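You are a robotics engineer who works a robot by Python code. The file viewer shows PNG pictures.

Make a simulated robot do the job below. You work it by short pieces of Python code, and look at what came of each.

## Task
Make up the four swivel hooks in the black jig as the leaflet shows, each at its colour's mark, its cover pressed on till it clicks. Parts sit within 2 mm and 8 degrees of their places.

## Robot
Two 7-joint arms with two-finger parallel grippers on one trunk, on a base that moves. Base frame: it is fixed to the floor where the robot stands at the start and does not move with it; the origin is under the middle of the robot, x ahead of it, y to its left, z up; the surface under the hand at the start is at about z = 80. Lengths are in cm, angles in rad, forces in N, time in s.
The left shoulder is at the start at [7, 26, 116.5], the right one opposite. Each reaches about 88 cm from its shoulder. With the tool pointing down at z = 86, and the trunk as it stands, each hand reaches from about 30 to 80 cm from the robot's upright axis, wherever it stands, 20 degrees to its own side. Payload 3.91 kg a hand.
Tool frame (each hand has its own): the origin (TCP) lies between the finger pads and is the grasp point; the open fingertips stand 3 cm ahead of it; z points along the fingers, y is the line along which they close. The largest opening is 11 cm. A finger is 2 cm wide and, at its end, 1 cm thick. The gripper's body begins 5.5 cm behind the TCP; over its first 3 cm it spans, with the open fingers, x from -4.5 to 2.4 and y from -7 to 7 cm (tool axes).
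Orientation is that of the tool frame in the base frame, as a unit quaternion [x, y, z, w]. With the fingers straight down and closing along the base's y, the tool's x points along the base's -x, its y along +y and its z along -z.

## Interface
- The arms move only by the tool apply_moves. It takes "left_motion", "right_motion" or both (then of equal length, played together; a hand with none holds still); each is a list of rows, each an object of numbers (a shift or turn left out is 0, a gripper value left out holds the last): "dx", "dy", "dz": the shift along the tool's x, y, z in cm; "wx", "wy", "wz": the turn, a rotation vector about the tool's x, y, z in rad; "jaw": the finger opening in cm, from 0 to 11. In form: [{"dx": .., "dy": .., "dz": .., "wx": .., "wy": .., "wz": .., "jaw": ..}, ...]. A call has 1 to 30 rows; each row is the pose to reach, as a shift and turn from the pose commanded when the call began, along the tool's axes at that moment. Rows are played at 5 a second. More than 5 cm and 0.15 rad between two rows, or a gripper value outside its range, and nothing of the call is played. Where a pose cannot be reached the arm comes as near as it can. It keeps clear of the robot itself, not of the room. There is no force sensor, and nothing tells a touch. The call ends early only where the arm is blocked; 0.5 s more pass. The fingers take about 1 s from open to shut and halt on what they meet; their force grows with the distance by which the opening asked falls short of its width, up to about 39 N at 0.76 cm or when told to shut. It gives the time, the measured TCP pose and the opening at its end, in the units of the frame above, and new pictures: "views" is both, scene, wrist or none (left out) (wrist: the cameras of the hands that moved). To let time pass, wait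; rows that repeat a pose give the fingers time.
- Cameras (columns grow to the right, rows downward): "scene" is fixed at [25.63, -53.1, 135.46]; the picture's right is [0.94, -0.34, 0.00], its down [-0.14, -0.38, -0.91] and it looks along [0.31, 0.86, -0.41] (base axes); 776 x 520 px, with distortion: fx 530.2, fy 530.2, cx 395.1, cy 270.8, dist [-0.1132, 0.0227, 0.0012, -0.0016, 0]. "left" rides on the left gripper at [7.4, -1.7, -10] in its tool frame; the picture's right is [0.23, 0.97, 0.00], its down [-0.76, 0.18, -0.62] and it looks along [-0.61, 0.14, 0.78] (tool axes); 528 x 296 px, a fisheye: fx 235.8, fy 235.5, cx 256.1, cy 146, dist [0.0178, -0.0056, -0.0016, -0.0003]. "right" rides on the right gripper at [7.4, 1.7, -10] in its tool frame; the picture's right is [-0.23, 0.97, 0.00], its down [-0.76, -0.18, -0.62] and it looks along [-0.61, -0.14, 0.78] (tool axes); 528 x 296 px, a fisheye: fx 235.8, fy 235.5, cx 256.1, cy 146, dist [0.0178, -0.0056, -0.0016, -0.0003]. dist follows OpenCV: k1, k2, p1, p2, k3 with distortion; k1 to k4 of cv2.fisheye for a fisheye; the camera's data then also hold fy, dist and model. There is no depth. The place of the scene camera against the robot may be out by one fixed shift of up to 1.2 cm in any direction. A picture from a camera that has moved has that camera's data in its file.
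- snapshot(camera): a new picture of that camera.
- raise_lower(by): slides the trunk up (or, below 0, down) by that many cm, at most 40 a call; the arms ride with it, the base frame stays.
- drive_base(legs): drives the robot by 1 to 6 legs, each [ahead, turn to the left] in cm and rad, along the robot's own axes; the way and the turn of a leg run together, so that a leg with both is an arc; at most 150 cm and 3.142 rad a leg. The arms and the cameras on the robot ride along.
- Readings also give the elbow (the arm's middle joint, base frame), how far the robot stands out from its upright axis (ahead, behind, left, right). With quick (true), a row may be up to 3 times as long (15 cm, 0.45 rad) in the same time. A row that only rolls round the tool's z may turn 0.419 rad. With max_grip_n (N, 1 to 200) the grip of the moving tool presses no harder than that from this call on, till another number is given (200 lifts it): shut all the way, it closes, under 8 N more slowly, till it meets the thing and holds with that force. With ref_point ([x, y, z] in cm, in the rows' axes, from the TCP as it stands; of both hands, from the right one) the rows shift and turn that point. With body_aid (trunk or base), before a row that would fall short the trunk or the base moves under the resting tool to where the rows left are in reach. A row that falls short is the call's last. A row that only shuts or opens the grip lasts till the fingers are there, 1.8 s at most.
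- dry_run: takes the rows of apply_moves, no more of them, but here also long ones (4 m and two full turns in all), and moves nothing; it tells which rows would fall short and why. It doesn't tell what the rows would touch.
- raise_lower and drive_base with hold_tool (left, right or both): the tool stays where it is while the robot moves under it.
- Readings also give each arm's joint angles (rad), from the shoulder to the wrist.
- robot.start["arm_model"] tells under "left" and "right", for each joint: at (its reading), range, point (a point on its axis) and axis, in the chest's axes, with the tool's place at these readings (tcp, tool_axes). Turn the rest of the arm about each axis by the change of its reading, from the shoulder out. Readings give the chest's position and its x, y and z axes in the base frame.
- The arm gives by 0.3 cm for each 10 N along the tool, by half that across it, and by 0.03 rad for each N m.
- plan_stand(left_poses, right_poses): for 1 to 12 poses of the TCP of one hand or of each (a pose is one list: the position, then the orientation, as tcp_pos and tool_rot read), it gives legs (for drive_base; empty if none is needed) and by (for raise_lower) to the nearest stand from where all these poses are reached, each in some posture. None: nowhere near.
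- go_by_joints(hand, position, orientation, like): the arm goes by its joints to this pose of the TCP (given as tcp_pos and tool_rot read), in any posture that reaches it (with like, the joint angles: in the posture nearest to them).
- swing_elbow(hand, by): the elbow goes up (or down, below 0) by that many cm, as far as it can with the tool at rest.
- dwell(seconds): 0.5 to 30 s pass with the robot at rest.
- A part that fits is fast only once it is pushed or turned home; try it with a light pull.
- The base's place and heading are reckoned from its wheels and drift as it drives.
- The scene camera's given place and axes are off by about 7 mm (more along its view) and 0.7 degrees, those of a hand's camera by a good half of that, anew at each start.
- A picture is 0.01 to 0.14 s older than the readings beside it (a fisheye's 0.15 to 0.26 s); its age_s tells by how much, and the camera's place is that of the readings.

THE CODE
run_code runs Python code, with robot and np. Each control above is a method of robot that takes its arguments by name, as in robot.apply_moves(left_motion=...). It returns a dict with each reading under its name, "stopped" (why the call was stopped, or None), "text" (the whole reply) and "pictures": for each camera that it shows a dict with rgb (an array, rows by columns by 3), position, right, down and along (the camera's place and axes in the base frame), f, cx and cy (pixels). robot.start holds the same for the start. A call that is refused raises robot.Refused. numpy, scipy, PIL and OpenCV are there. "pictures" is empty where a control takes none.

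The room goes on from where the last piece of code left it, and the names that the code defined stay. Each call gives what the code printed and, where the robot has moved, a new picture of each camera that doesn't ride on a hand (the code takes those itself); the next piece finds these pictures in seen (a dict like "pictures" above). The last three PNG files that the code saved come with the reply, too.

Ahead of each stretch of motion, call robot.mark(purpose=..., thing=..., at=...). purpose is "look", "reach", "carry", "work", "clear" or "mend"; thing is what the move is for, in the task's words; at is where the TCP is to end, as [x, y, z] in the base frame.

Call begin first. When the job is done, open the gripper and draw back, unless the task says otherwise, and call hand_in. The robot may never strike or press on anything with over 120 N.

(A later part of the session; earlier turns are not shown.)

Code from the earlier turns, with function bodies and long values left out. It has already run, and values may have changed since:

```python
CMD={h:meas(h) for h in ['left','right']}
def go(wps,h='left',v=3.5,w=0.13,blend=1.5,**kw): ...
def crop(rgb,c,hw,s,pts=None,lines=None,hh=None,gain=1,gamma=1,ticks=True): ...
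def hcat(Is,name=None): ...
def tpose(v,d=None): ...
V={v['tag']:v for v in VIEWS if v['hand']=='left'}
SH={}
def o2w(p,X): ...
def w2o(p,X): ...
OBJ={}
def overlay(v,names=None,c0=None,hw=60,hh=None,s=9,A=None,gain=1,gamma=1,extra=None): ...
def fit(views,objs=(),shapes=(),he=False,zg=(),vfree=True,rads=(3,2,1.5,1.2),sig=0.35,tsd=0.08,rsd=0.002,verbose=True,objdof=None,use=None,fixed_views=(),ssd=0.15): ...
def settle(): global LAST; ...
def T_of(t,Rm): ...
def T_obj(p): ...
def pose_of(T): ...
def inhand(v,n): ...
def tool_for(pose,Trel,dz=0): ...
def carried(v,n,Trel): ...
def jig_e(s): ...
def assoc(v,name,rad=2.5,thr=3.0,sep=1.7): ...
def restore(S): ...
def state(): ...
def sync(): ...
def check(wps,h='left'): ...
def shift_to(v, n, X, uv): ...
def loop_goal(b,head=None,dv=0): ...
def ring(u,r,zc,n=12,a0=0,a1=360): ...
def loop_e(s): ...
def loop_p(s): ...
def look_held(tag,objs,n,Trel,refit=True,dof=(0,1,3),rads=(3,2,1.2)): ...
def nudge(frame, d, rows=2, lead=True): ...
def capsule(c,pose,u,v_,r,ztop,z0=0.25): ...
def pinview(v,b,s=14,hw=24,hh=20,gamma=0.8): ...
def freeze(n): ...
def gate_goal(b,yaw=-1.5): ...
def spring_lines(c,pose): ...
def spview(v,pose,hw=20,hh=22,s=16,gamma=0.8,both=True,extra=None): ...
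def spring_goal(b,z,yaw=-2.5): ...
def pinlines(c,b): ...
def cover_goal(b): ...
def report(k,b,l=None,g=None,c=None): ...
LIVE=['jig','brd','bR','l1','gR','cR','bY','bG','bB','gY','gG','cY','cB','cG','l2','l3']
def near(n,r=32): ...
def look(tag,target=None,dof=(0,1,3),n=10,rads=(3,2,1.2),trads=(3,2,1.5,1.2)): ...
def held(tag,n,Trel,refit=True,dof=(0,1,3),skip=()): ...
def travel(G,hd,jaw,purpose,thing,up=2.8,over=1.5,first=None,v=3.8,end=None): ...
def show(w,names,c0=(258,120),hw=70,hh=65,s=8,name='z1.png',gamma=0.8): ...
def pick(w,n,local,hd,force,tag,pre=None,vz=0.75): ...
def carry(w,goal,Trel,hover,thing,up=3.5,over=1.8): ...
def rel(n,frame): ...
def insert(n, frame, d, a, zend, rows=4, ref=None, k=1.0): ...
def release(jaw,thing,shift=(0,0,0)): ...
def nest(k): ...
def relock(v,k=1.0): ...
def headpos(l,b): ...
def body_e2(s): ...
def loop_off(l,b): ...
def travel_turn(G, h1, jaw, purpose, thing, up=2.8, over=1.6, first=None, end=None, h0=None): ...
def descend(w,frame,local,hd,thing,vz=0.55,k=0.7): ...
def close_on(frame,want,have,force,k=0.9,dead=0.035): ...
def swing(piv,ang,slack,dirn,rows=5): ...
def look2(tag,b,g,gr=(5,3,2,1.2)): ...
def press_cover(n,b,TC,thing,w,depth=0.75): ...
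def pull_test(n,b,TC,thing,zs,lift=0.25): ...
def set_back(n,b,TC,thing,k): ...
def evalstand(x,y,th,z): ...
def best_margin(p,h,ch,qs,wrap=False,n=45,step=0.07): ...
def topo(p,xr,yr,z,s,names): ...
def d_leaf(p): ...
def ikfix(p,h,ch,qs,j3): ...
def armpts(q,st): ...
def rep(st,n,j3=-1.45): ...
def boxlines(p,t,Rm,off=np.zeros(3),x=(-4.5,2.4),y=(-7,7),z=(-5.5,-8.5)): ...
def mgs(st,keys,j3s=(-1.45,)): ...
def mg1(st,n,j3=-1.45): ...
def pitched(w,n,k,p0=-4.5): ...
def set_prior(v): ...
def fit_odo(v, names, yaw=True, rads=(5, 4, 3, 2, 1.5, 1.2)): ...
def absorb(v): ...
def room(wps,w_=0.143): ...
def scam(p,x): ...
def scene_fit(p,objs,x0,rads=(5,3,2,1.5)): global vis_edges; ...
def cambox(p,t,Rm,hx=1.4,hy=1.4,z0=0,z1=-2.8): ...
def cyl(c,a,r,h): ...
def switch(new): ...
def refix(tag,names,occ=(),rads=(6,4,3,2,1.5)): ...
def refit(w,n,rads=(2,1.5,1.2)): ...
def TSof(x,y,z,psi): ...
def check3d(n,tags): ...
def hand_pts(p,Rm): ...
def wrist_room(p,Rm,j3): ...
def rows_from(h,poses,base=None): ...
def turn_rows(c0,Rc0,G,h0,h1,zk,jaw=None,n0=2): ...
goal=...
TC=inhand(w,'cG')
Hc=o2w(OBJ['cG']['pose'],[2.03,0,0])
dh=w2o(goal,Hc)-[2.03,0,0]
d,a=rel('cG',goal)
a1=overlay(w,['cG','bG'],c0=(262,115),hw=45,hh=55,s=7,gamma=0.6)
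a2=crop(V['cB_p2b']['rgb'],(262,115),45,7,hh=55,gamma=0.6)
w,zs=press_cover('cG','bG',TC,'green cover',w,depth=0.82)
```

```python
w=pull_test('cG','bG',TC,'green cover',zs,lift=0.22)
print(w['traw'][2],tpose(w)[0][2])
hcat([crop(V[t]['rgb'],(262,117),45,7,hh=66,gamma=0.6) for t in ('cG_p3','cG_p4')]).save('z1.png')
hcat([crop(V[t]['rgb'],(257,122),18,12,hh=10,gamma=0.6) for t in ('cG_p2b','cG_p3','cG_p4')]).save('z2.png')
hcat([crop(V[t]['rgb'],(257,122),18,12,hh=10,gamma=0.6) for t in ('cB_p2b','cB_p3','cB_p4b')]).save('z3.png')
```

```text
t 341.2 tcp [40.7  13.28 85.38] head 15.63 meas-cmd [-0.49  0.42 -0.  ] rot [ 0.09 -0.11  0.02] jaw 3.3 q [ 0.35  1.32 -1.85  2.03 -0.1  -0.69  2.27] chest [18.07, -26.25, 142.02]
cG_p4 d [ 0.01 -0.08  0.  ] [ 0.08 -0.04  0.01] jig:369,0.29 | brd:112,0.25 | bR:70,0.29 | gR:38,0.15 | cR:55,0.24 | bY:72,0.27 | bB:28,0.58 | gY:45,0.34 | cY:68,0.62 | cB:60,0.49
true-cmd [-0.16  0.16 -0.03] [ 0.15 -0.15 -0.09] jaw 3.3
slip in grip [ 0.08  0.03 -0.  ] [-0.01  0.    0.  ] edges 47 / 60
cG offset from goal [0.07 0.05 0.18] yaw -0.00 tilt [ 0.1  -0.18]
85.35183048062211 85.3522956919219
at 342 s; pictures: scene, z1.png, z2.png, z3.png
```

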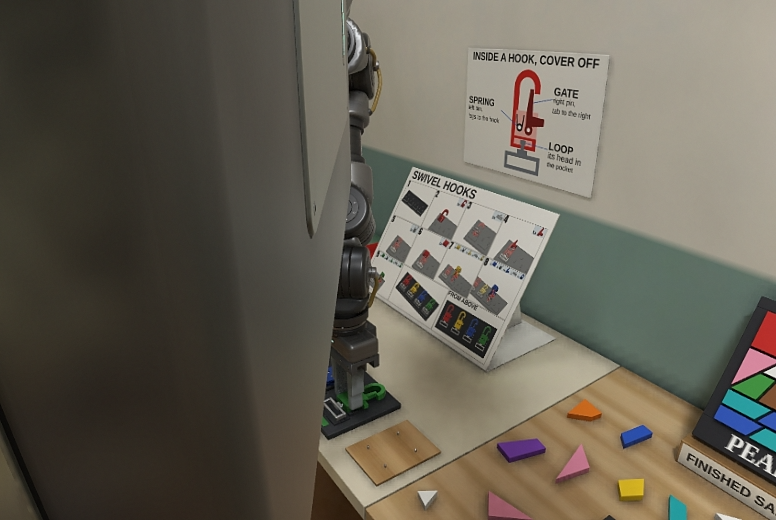

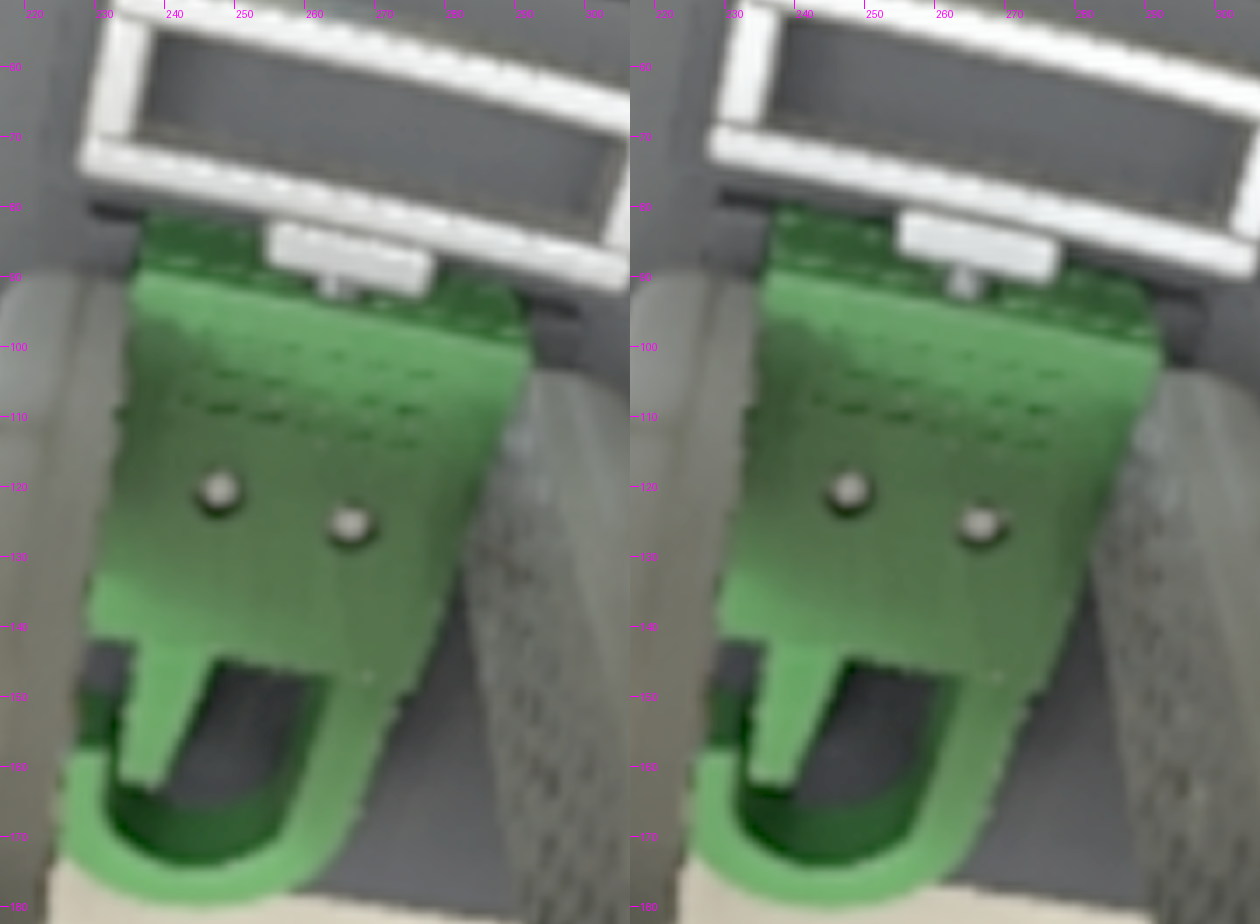

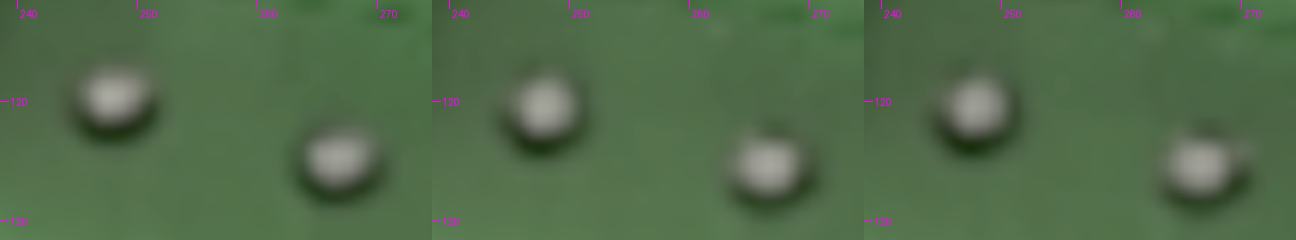

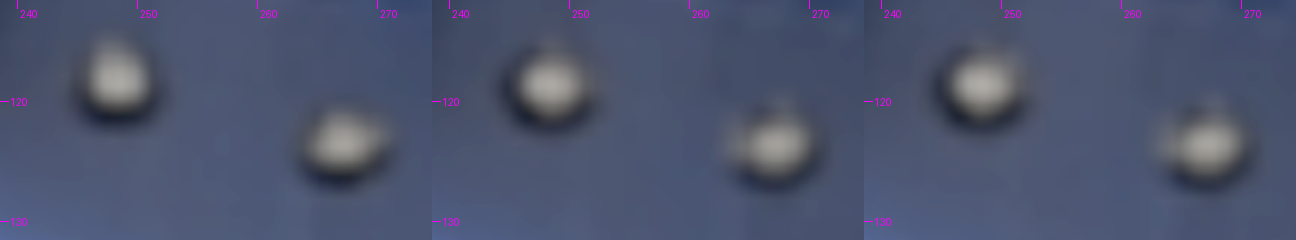

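```python
robot.mark(purpose='carry',thing='green hook',at=(CMD['left'][0]-[0,0,0.24]).tolist())
nudge(goal,[-0.01,-0.02,-0.24],rows=2); settle()
w=held('cG_p5','cG',TC,skip=('gG','bG')); d,a=rel('cG',goal); print(w['traw'][2],tpose(w)[0][2])
hcat([crop(V[t]['rgb'],(262,122),45,7,hh=66,gamma=0.6) for t in ('cG_p3','cG_p5')]).save('z1.png')
```

```text
t 342.3 tcp [40.68 13.23 85.2 ] head 15.63 meas-cmd [-0.51  0.39  0.06] rot [ 0.09 -0.11  0.02] jaw 3.3 q [ 0.35  1.31 -1.85  2.02 -0.1  -0.69  2.27] chest [18.07, -26.24, 142.04]
cG_p5 d [ 0.03  0.01 -0.08] [ 0.07 -0.06  0.05] jig:368,0.27 | brd:114,0.28 | bR:72,0.24 | gR:39,0.12 | cR:56,0.28 | bY:71,0.36 | bB:28,0.59 | gY:46,0.42 | cY:65,0.57 | cB:62,0.52
true-cmd [-0.18  0.15  0.01] [ 0.19 -0.15 -0.1 ] jaw 3.3
slip in grip [ 0.08  0.03 -0.  ] [-0.02  0.    0.  ] edges 47 / 60
cG offset from goal [ 0.04  0.02 -0.02] yaw -0.02 tilt [ 0.14 -0.19]
85.22683427711372 85.14963709223063
at 343 s; pictures: scene, z1.png
```

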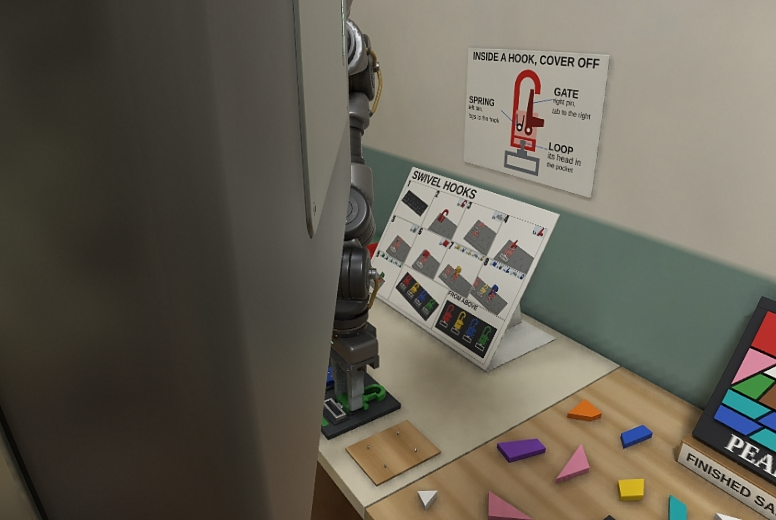

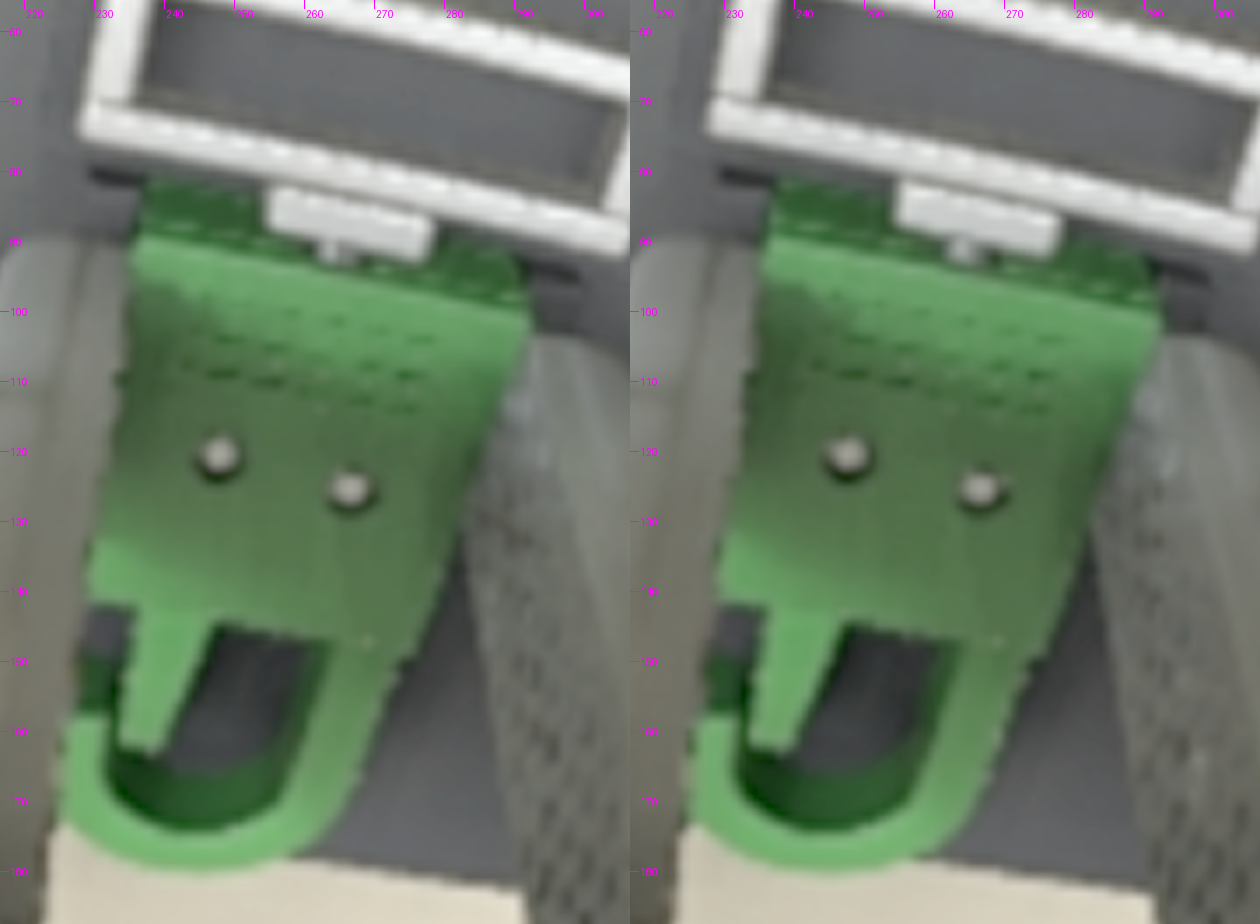

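```python
release(4.7,'green hook')
OBJ['gG']['pose']=gate_goal('bG',-0.5)
OBJ['cG']['pose']=cover_goal('bG').copy(); OBJ['cG']['zg']=None
w=look2('G_done','cG','bG',gr=(3,2,1.5,1.2)); report(3,'bG','l4','gG','cG')
show(w,['cG','bG','jig'],c0=(262,115),hw=70,hh=75,s=7,gamma=0.6)
```

```text
t 343.7 tcp [40.73 13.2  85.12] head 15.63 meas-cmd [-0.46  0.36 -0.02] rot [ 0.09 -0.11  0.02] jaw 4.7 q [ 0.35  1.31 -1.84  2.02 -0.1  -0.69  2.27] chest [18.07, -26.26, 142.04]
G_done d [ 0.01  0.01 -0.05] [ 0.02 -0.05  0.05] jig:383,0.32 | brd:105,0.26 | bR:74,0.24 | gR:40,0.22 | cR:55,0.26 | bY:72,0.34 | bB:16,0.81 | gY:47,0.30 | gG:23,0.59 | cY:66,0.58 | cB:56,0.52
cG edges 69 / 77
bG edges 70 / 79
body in nest [-0.01  0.06  0.  ] -1.0
loop head [ 0.67 -0.09  0.25] 1.1
gate [ 2.   -0.68  0.3 ] 0.6
cover [ 0.01 -0.1   1.37] 1.3
at 344 s; pictures: scene, z1.png
```

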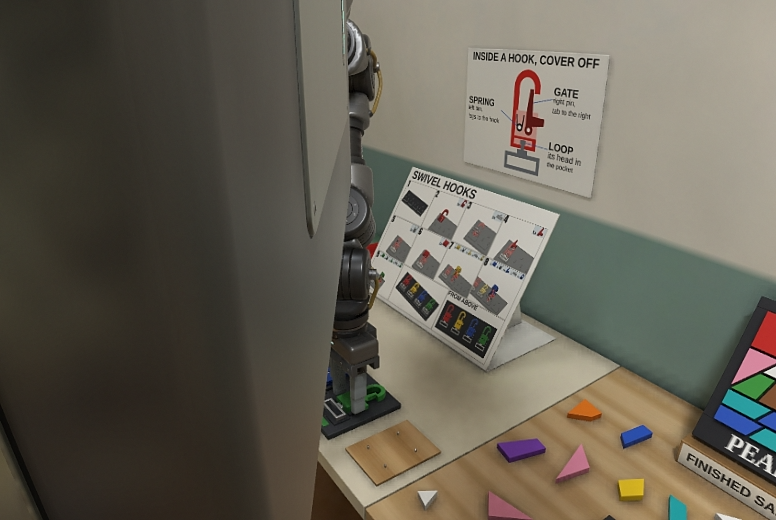

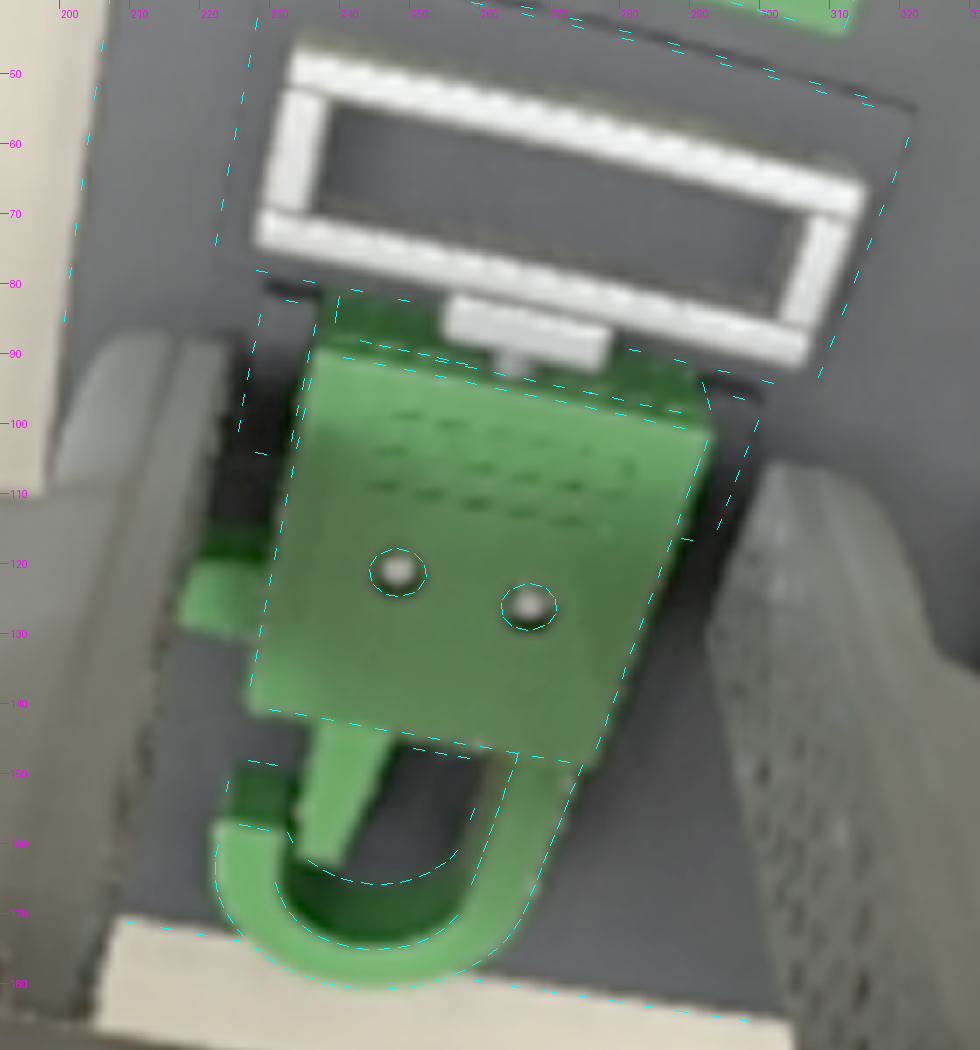

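```python
absorb(w); relock(w); pj=OBJ['jig']['pose']
G=o2w(pj,[4.6,-1.5*SH['jig'].pit,14.0]); c0,Rc0=CMD['left']
wps=[(c0+[0,0,1.6],Rc0,None,1.2),(c0+[0,0,4.0]+(G-c0)*np.array([0.12,0.12,0]),Rc0,8.0,2.4),(G,Rc0,None,3.2)]
room(wps)
if check(wps):
    robot.mark(purpose='clear',thing='green hook',at=G.tolist())
    go(wps,max_grip_n=200); settle()
    v=refix('fin0',['jig','bR','bY','bB','bG','cR','cY','cB','cG'],rads=(5,4,3,2,1.5))
    w=look('fin')
    crop(w['rgb'],(272,70),135,5,hh=68,gamma=0.75,ticks=False).save('z1.png')
    overlay(w,[n for n in LIVE if n!='brd'],c0=(272,70),hw=135,hh=68,s=5,gamma=0.75).save('z2.png')
    from PIL import Image
    Image.fromarray(w['rgb']).resize((1056,592),Image.LANCZOS).save('z3.png')
```

```text
ODO [ 0.26 -0.08  0.  ] -0.19970953417353277
leaflet [24.  24.5 25.2 25.5 25.6 25.7 25.8 25.8] min 24.0 wall min 38.6
t 346.3 tcp [40.97 25.14 95.2 ] head 15.63 meas-cmd [-0.27  0.23  0.05] rot [-0.12  0.07  0.08] jaw 7.97 q [ 0.32  1.72 -1.82  2.08 -0.08 -0.36  2.13] chest [18.07, -26.24, 142.04]
odo fit [-0.06 -0.08 -0.01] [0. 0. 0.] [('jig', 310), ('bR', 67), ('bY', 70), ('bB', 79), ('bG', 76), ('cR', 68), ('cY', 68), ('cB', 92), ('cG', 43)]
ODO [ 0.2  -0.16  0.  ] -0.19843583083521119
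fin d [ 0.01  0.02 -0.01] [-0.07  0.06 -0.  ] jig:294,0.35 | brd:77,0.39 | bR:64,0.24 | gR:30,0.25 | cR:68,0.44 | bY:67,0.31 | bG:78,0.40 | bB:76,0.27 | gY:13,0.12 | gG:27,0.31 | cY:68,0.21 | cB:92,0.31 | cG:43,0.34 | gB:33,0.28
true-cmd [ 0.02 -0.1   0.  ] [ 0.01  0.08 -0.06] jaw 7.97
at 347 s; pictures: scene, z1.png, z2.png, z3.png
```

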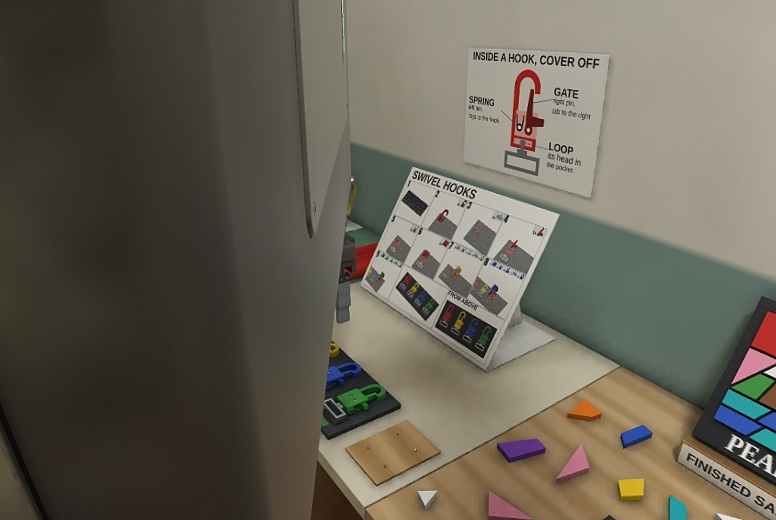

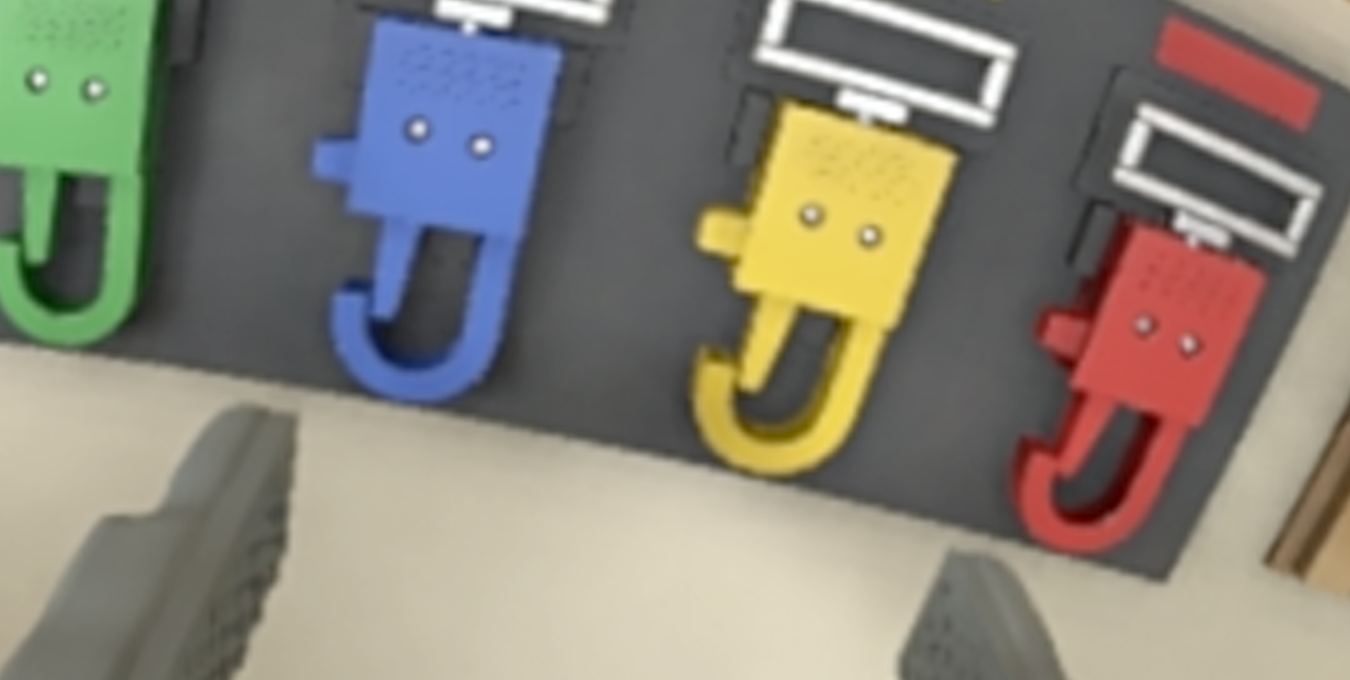

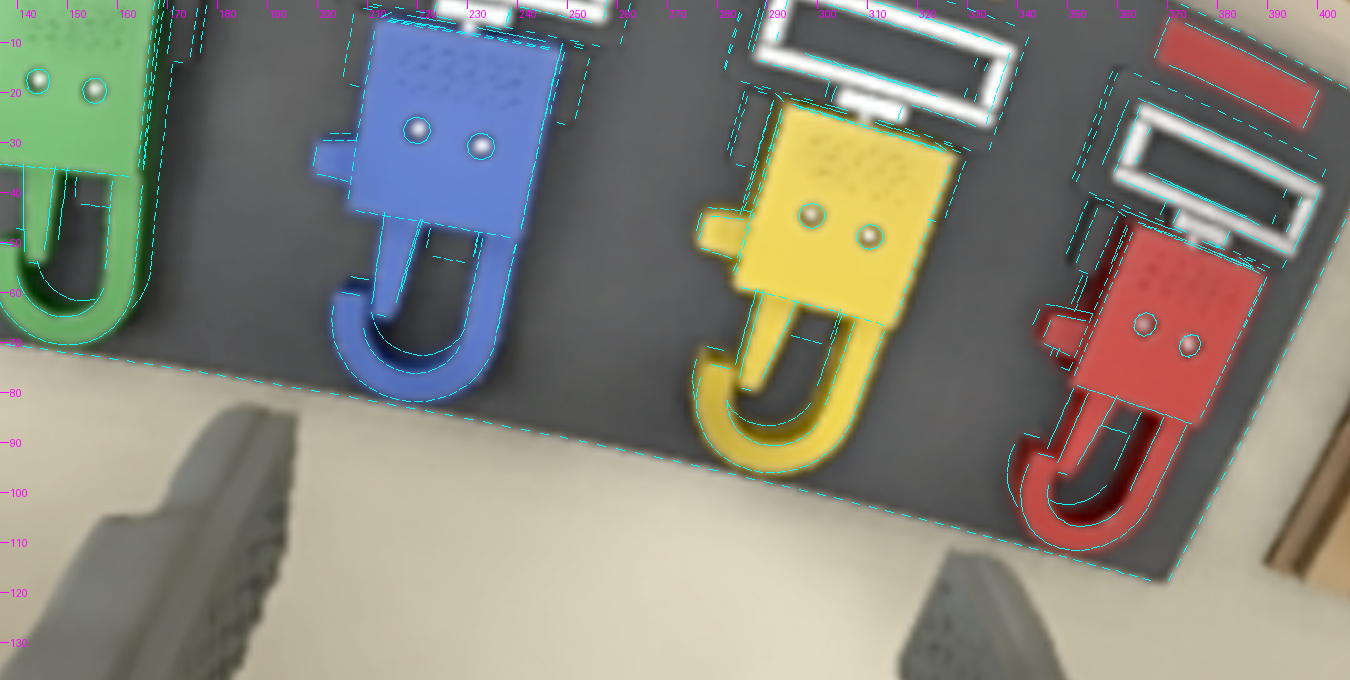

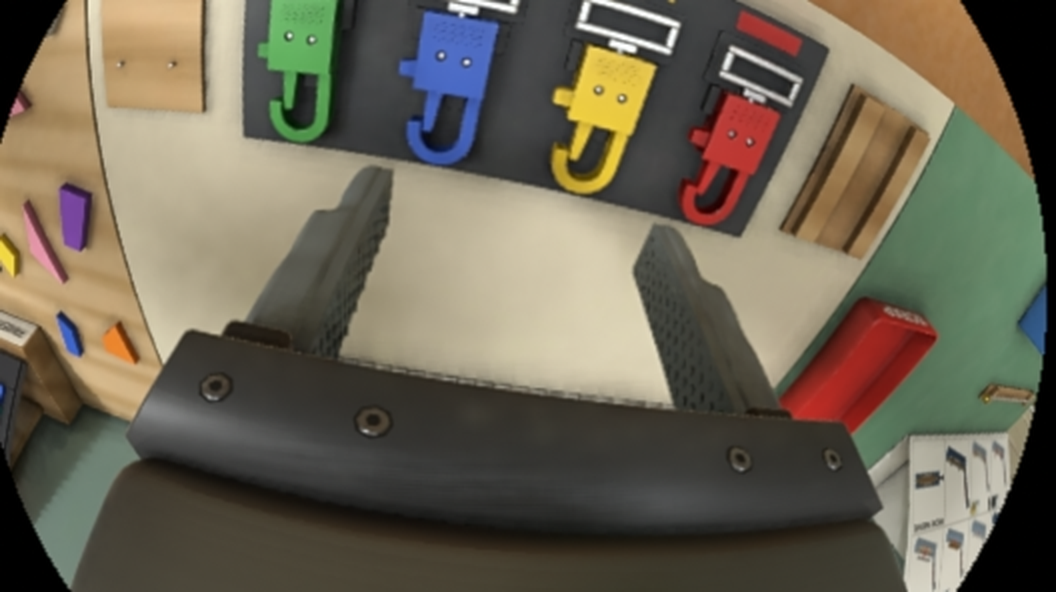

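```python
check3d('cG',['G_done','fin'])
for n in ('cB','cY','cR'): check3d(n,['G_done','fin','S4_r','gG_r','cG_g','cG_h'])
for k,b,l,g,c in [(0,'bR','l1','gR','cR'),(1,'bY','l3','gY','cY'),(2,'bB','l2','gB','cB'),(3,'bG','l4','gG','cG')]:
    for n in (c,g,b):
        vs=[V[t] for t in ('fin','G_done','cG_p5') if n in V[t]['objs']]
        if vs: fit(vs,objs=[n],objdof={n:[0,1,3]},rads=(1.5,1.2),vfree=False,use=[n],verbose=0)
    print('--',b); report(k,b,l,g,c); print('cover in nest',w2o(nest(k),OBJ[c]['pose'][:3]),round(OBJ[c]['pose'][3]-nest(k)[3],1))
s=robot.snapshot(camera='scene'); r=s['pictures']['scene']['rgb'] if 'pictures' in s else s['rgb']
crop(r,(360,390),55,9,hh=55,gamma=0.8,ticks=False).save('z1.png')
```

```text
cG 2 views; z over jig 1.42 tilt [ 1.09 -0.4 ] in jig [  0.   -22.86   1.42]
cB 6 views; z over jig 1.41 tilt [-0.32 -0.11] in jig [  0.04 -15.21   1.41]
cY 6 views; z over jig 1.43 tilt [-0.02 -0.  ] in jig [-0.03 -7.59  1.43]
cR 6 views; z over jig 1.44 tilt [ 0.4 -0.2] in jig [ 0.   -0.05  1.44]
-- bR
body in nest [-0.04 -0.13  0.  ] 1.9
loop head [0.67 0.12 0.27] -2.4
gate [ 1.95 -0.54  0.3 ] -3.3
cover [0.03 0.1  1.45] -0.5
cover in nest [-0.01 -0.04  1.45] 1.4
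-- bY
body in nest [-0.07  0.09  0.  ] -0.7
loop head [ 0.69 -0.16  0.25] 0.9
gate [ 1.97 -0.63  0.3 ] -0.6
cover [ 0.04 -0.    1.37] 0.7
cover in nest [-0.03  0.09  1.37] 0.1
-- bB
body in nest [-0.04  0.    0.  ] -0.0
loop head [ 0.71 -0.07  0.25] -0.4
gate [ 2.05 -0.59  0.3 ] -1.5
cover [0.08 0.02 1.37] 0.6
cover in nest [0.03 0.02 1.37] 0.5
-- bG
body in nest [-0.03  0.05  0.  ] -0.9
loop head [ 0.69 -0.07  0.25] 1.0
gate [ 1.97 -0.64  0.3 ] 0.3
cover [ 0.03 -0.09  1.37] 1.0
cover in nest [ 0.   -0.04  1.37] 0.2
at 347 s; pictures: z1.png
```

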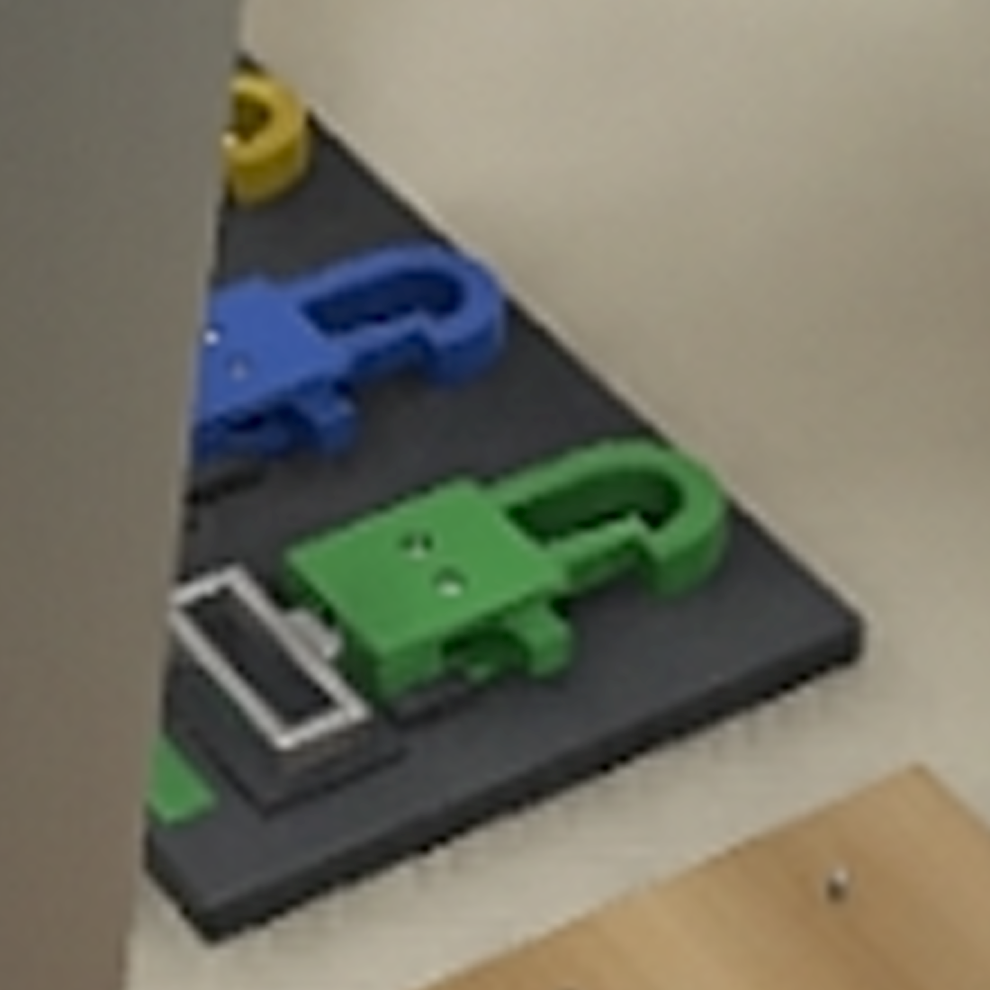

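Request:
hand_in()

```text
Handed in.
```

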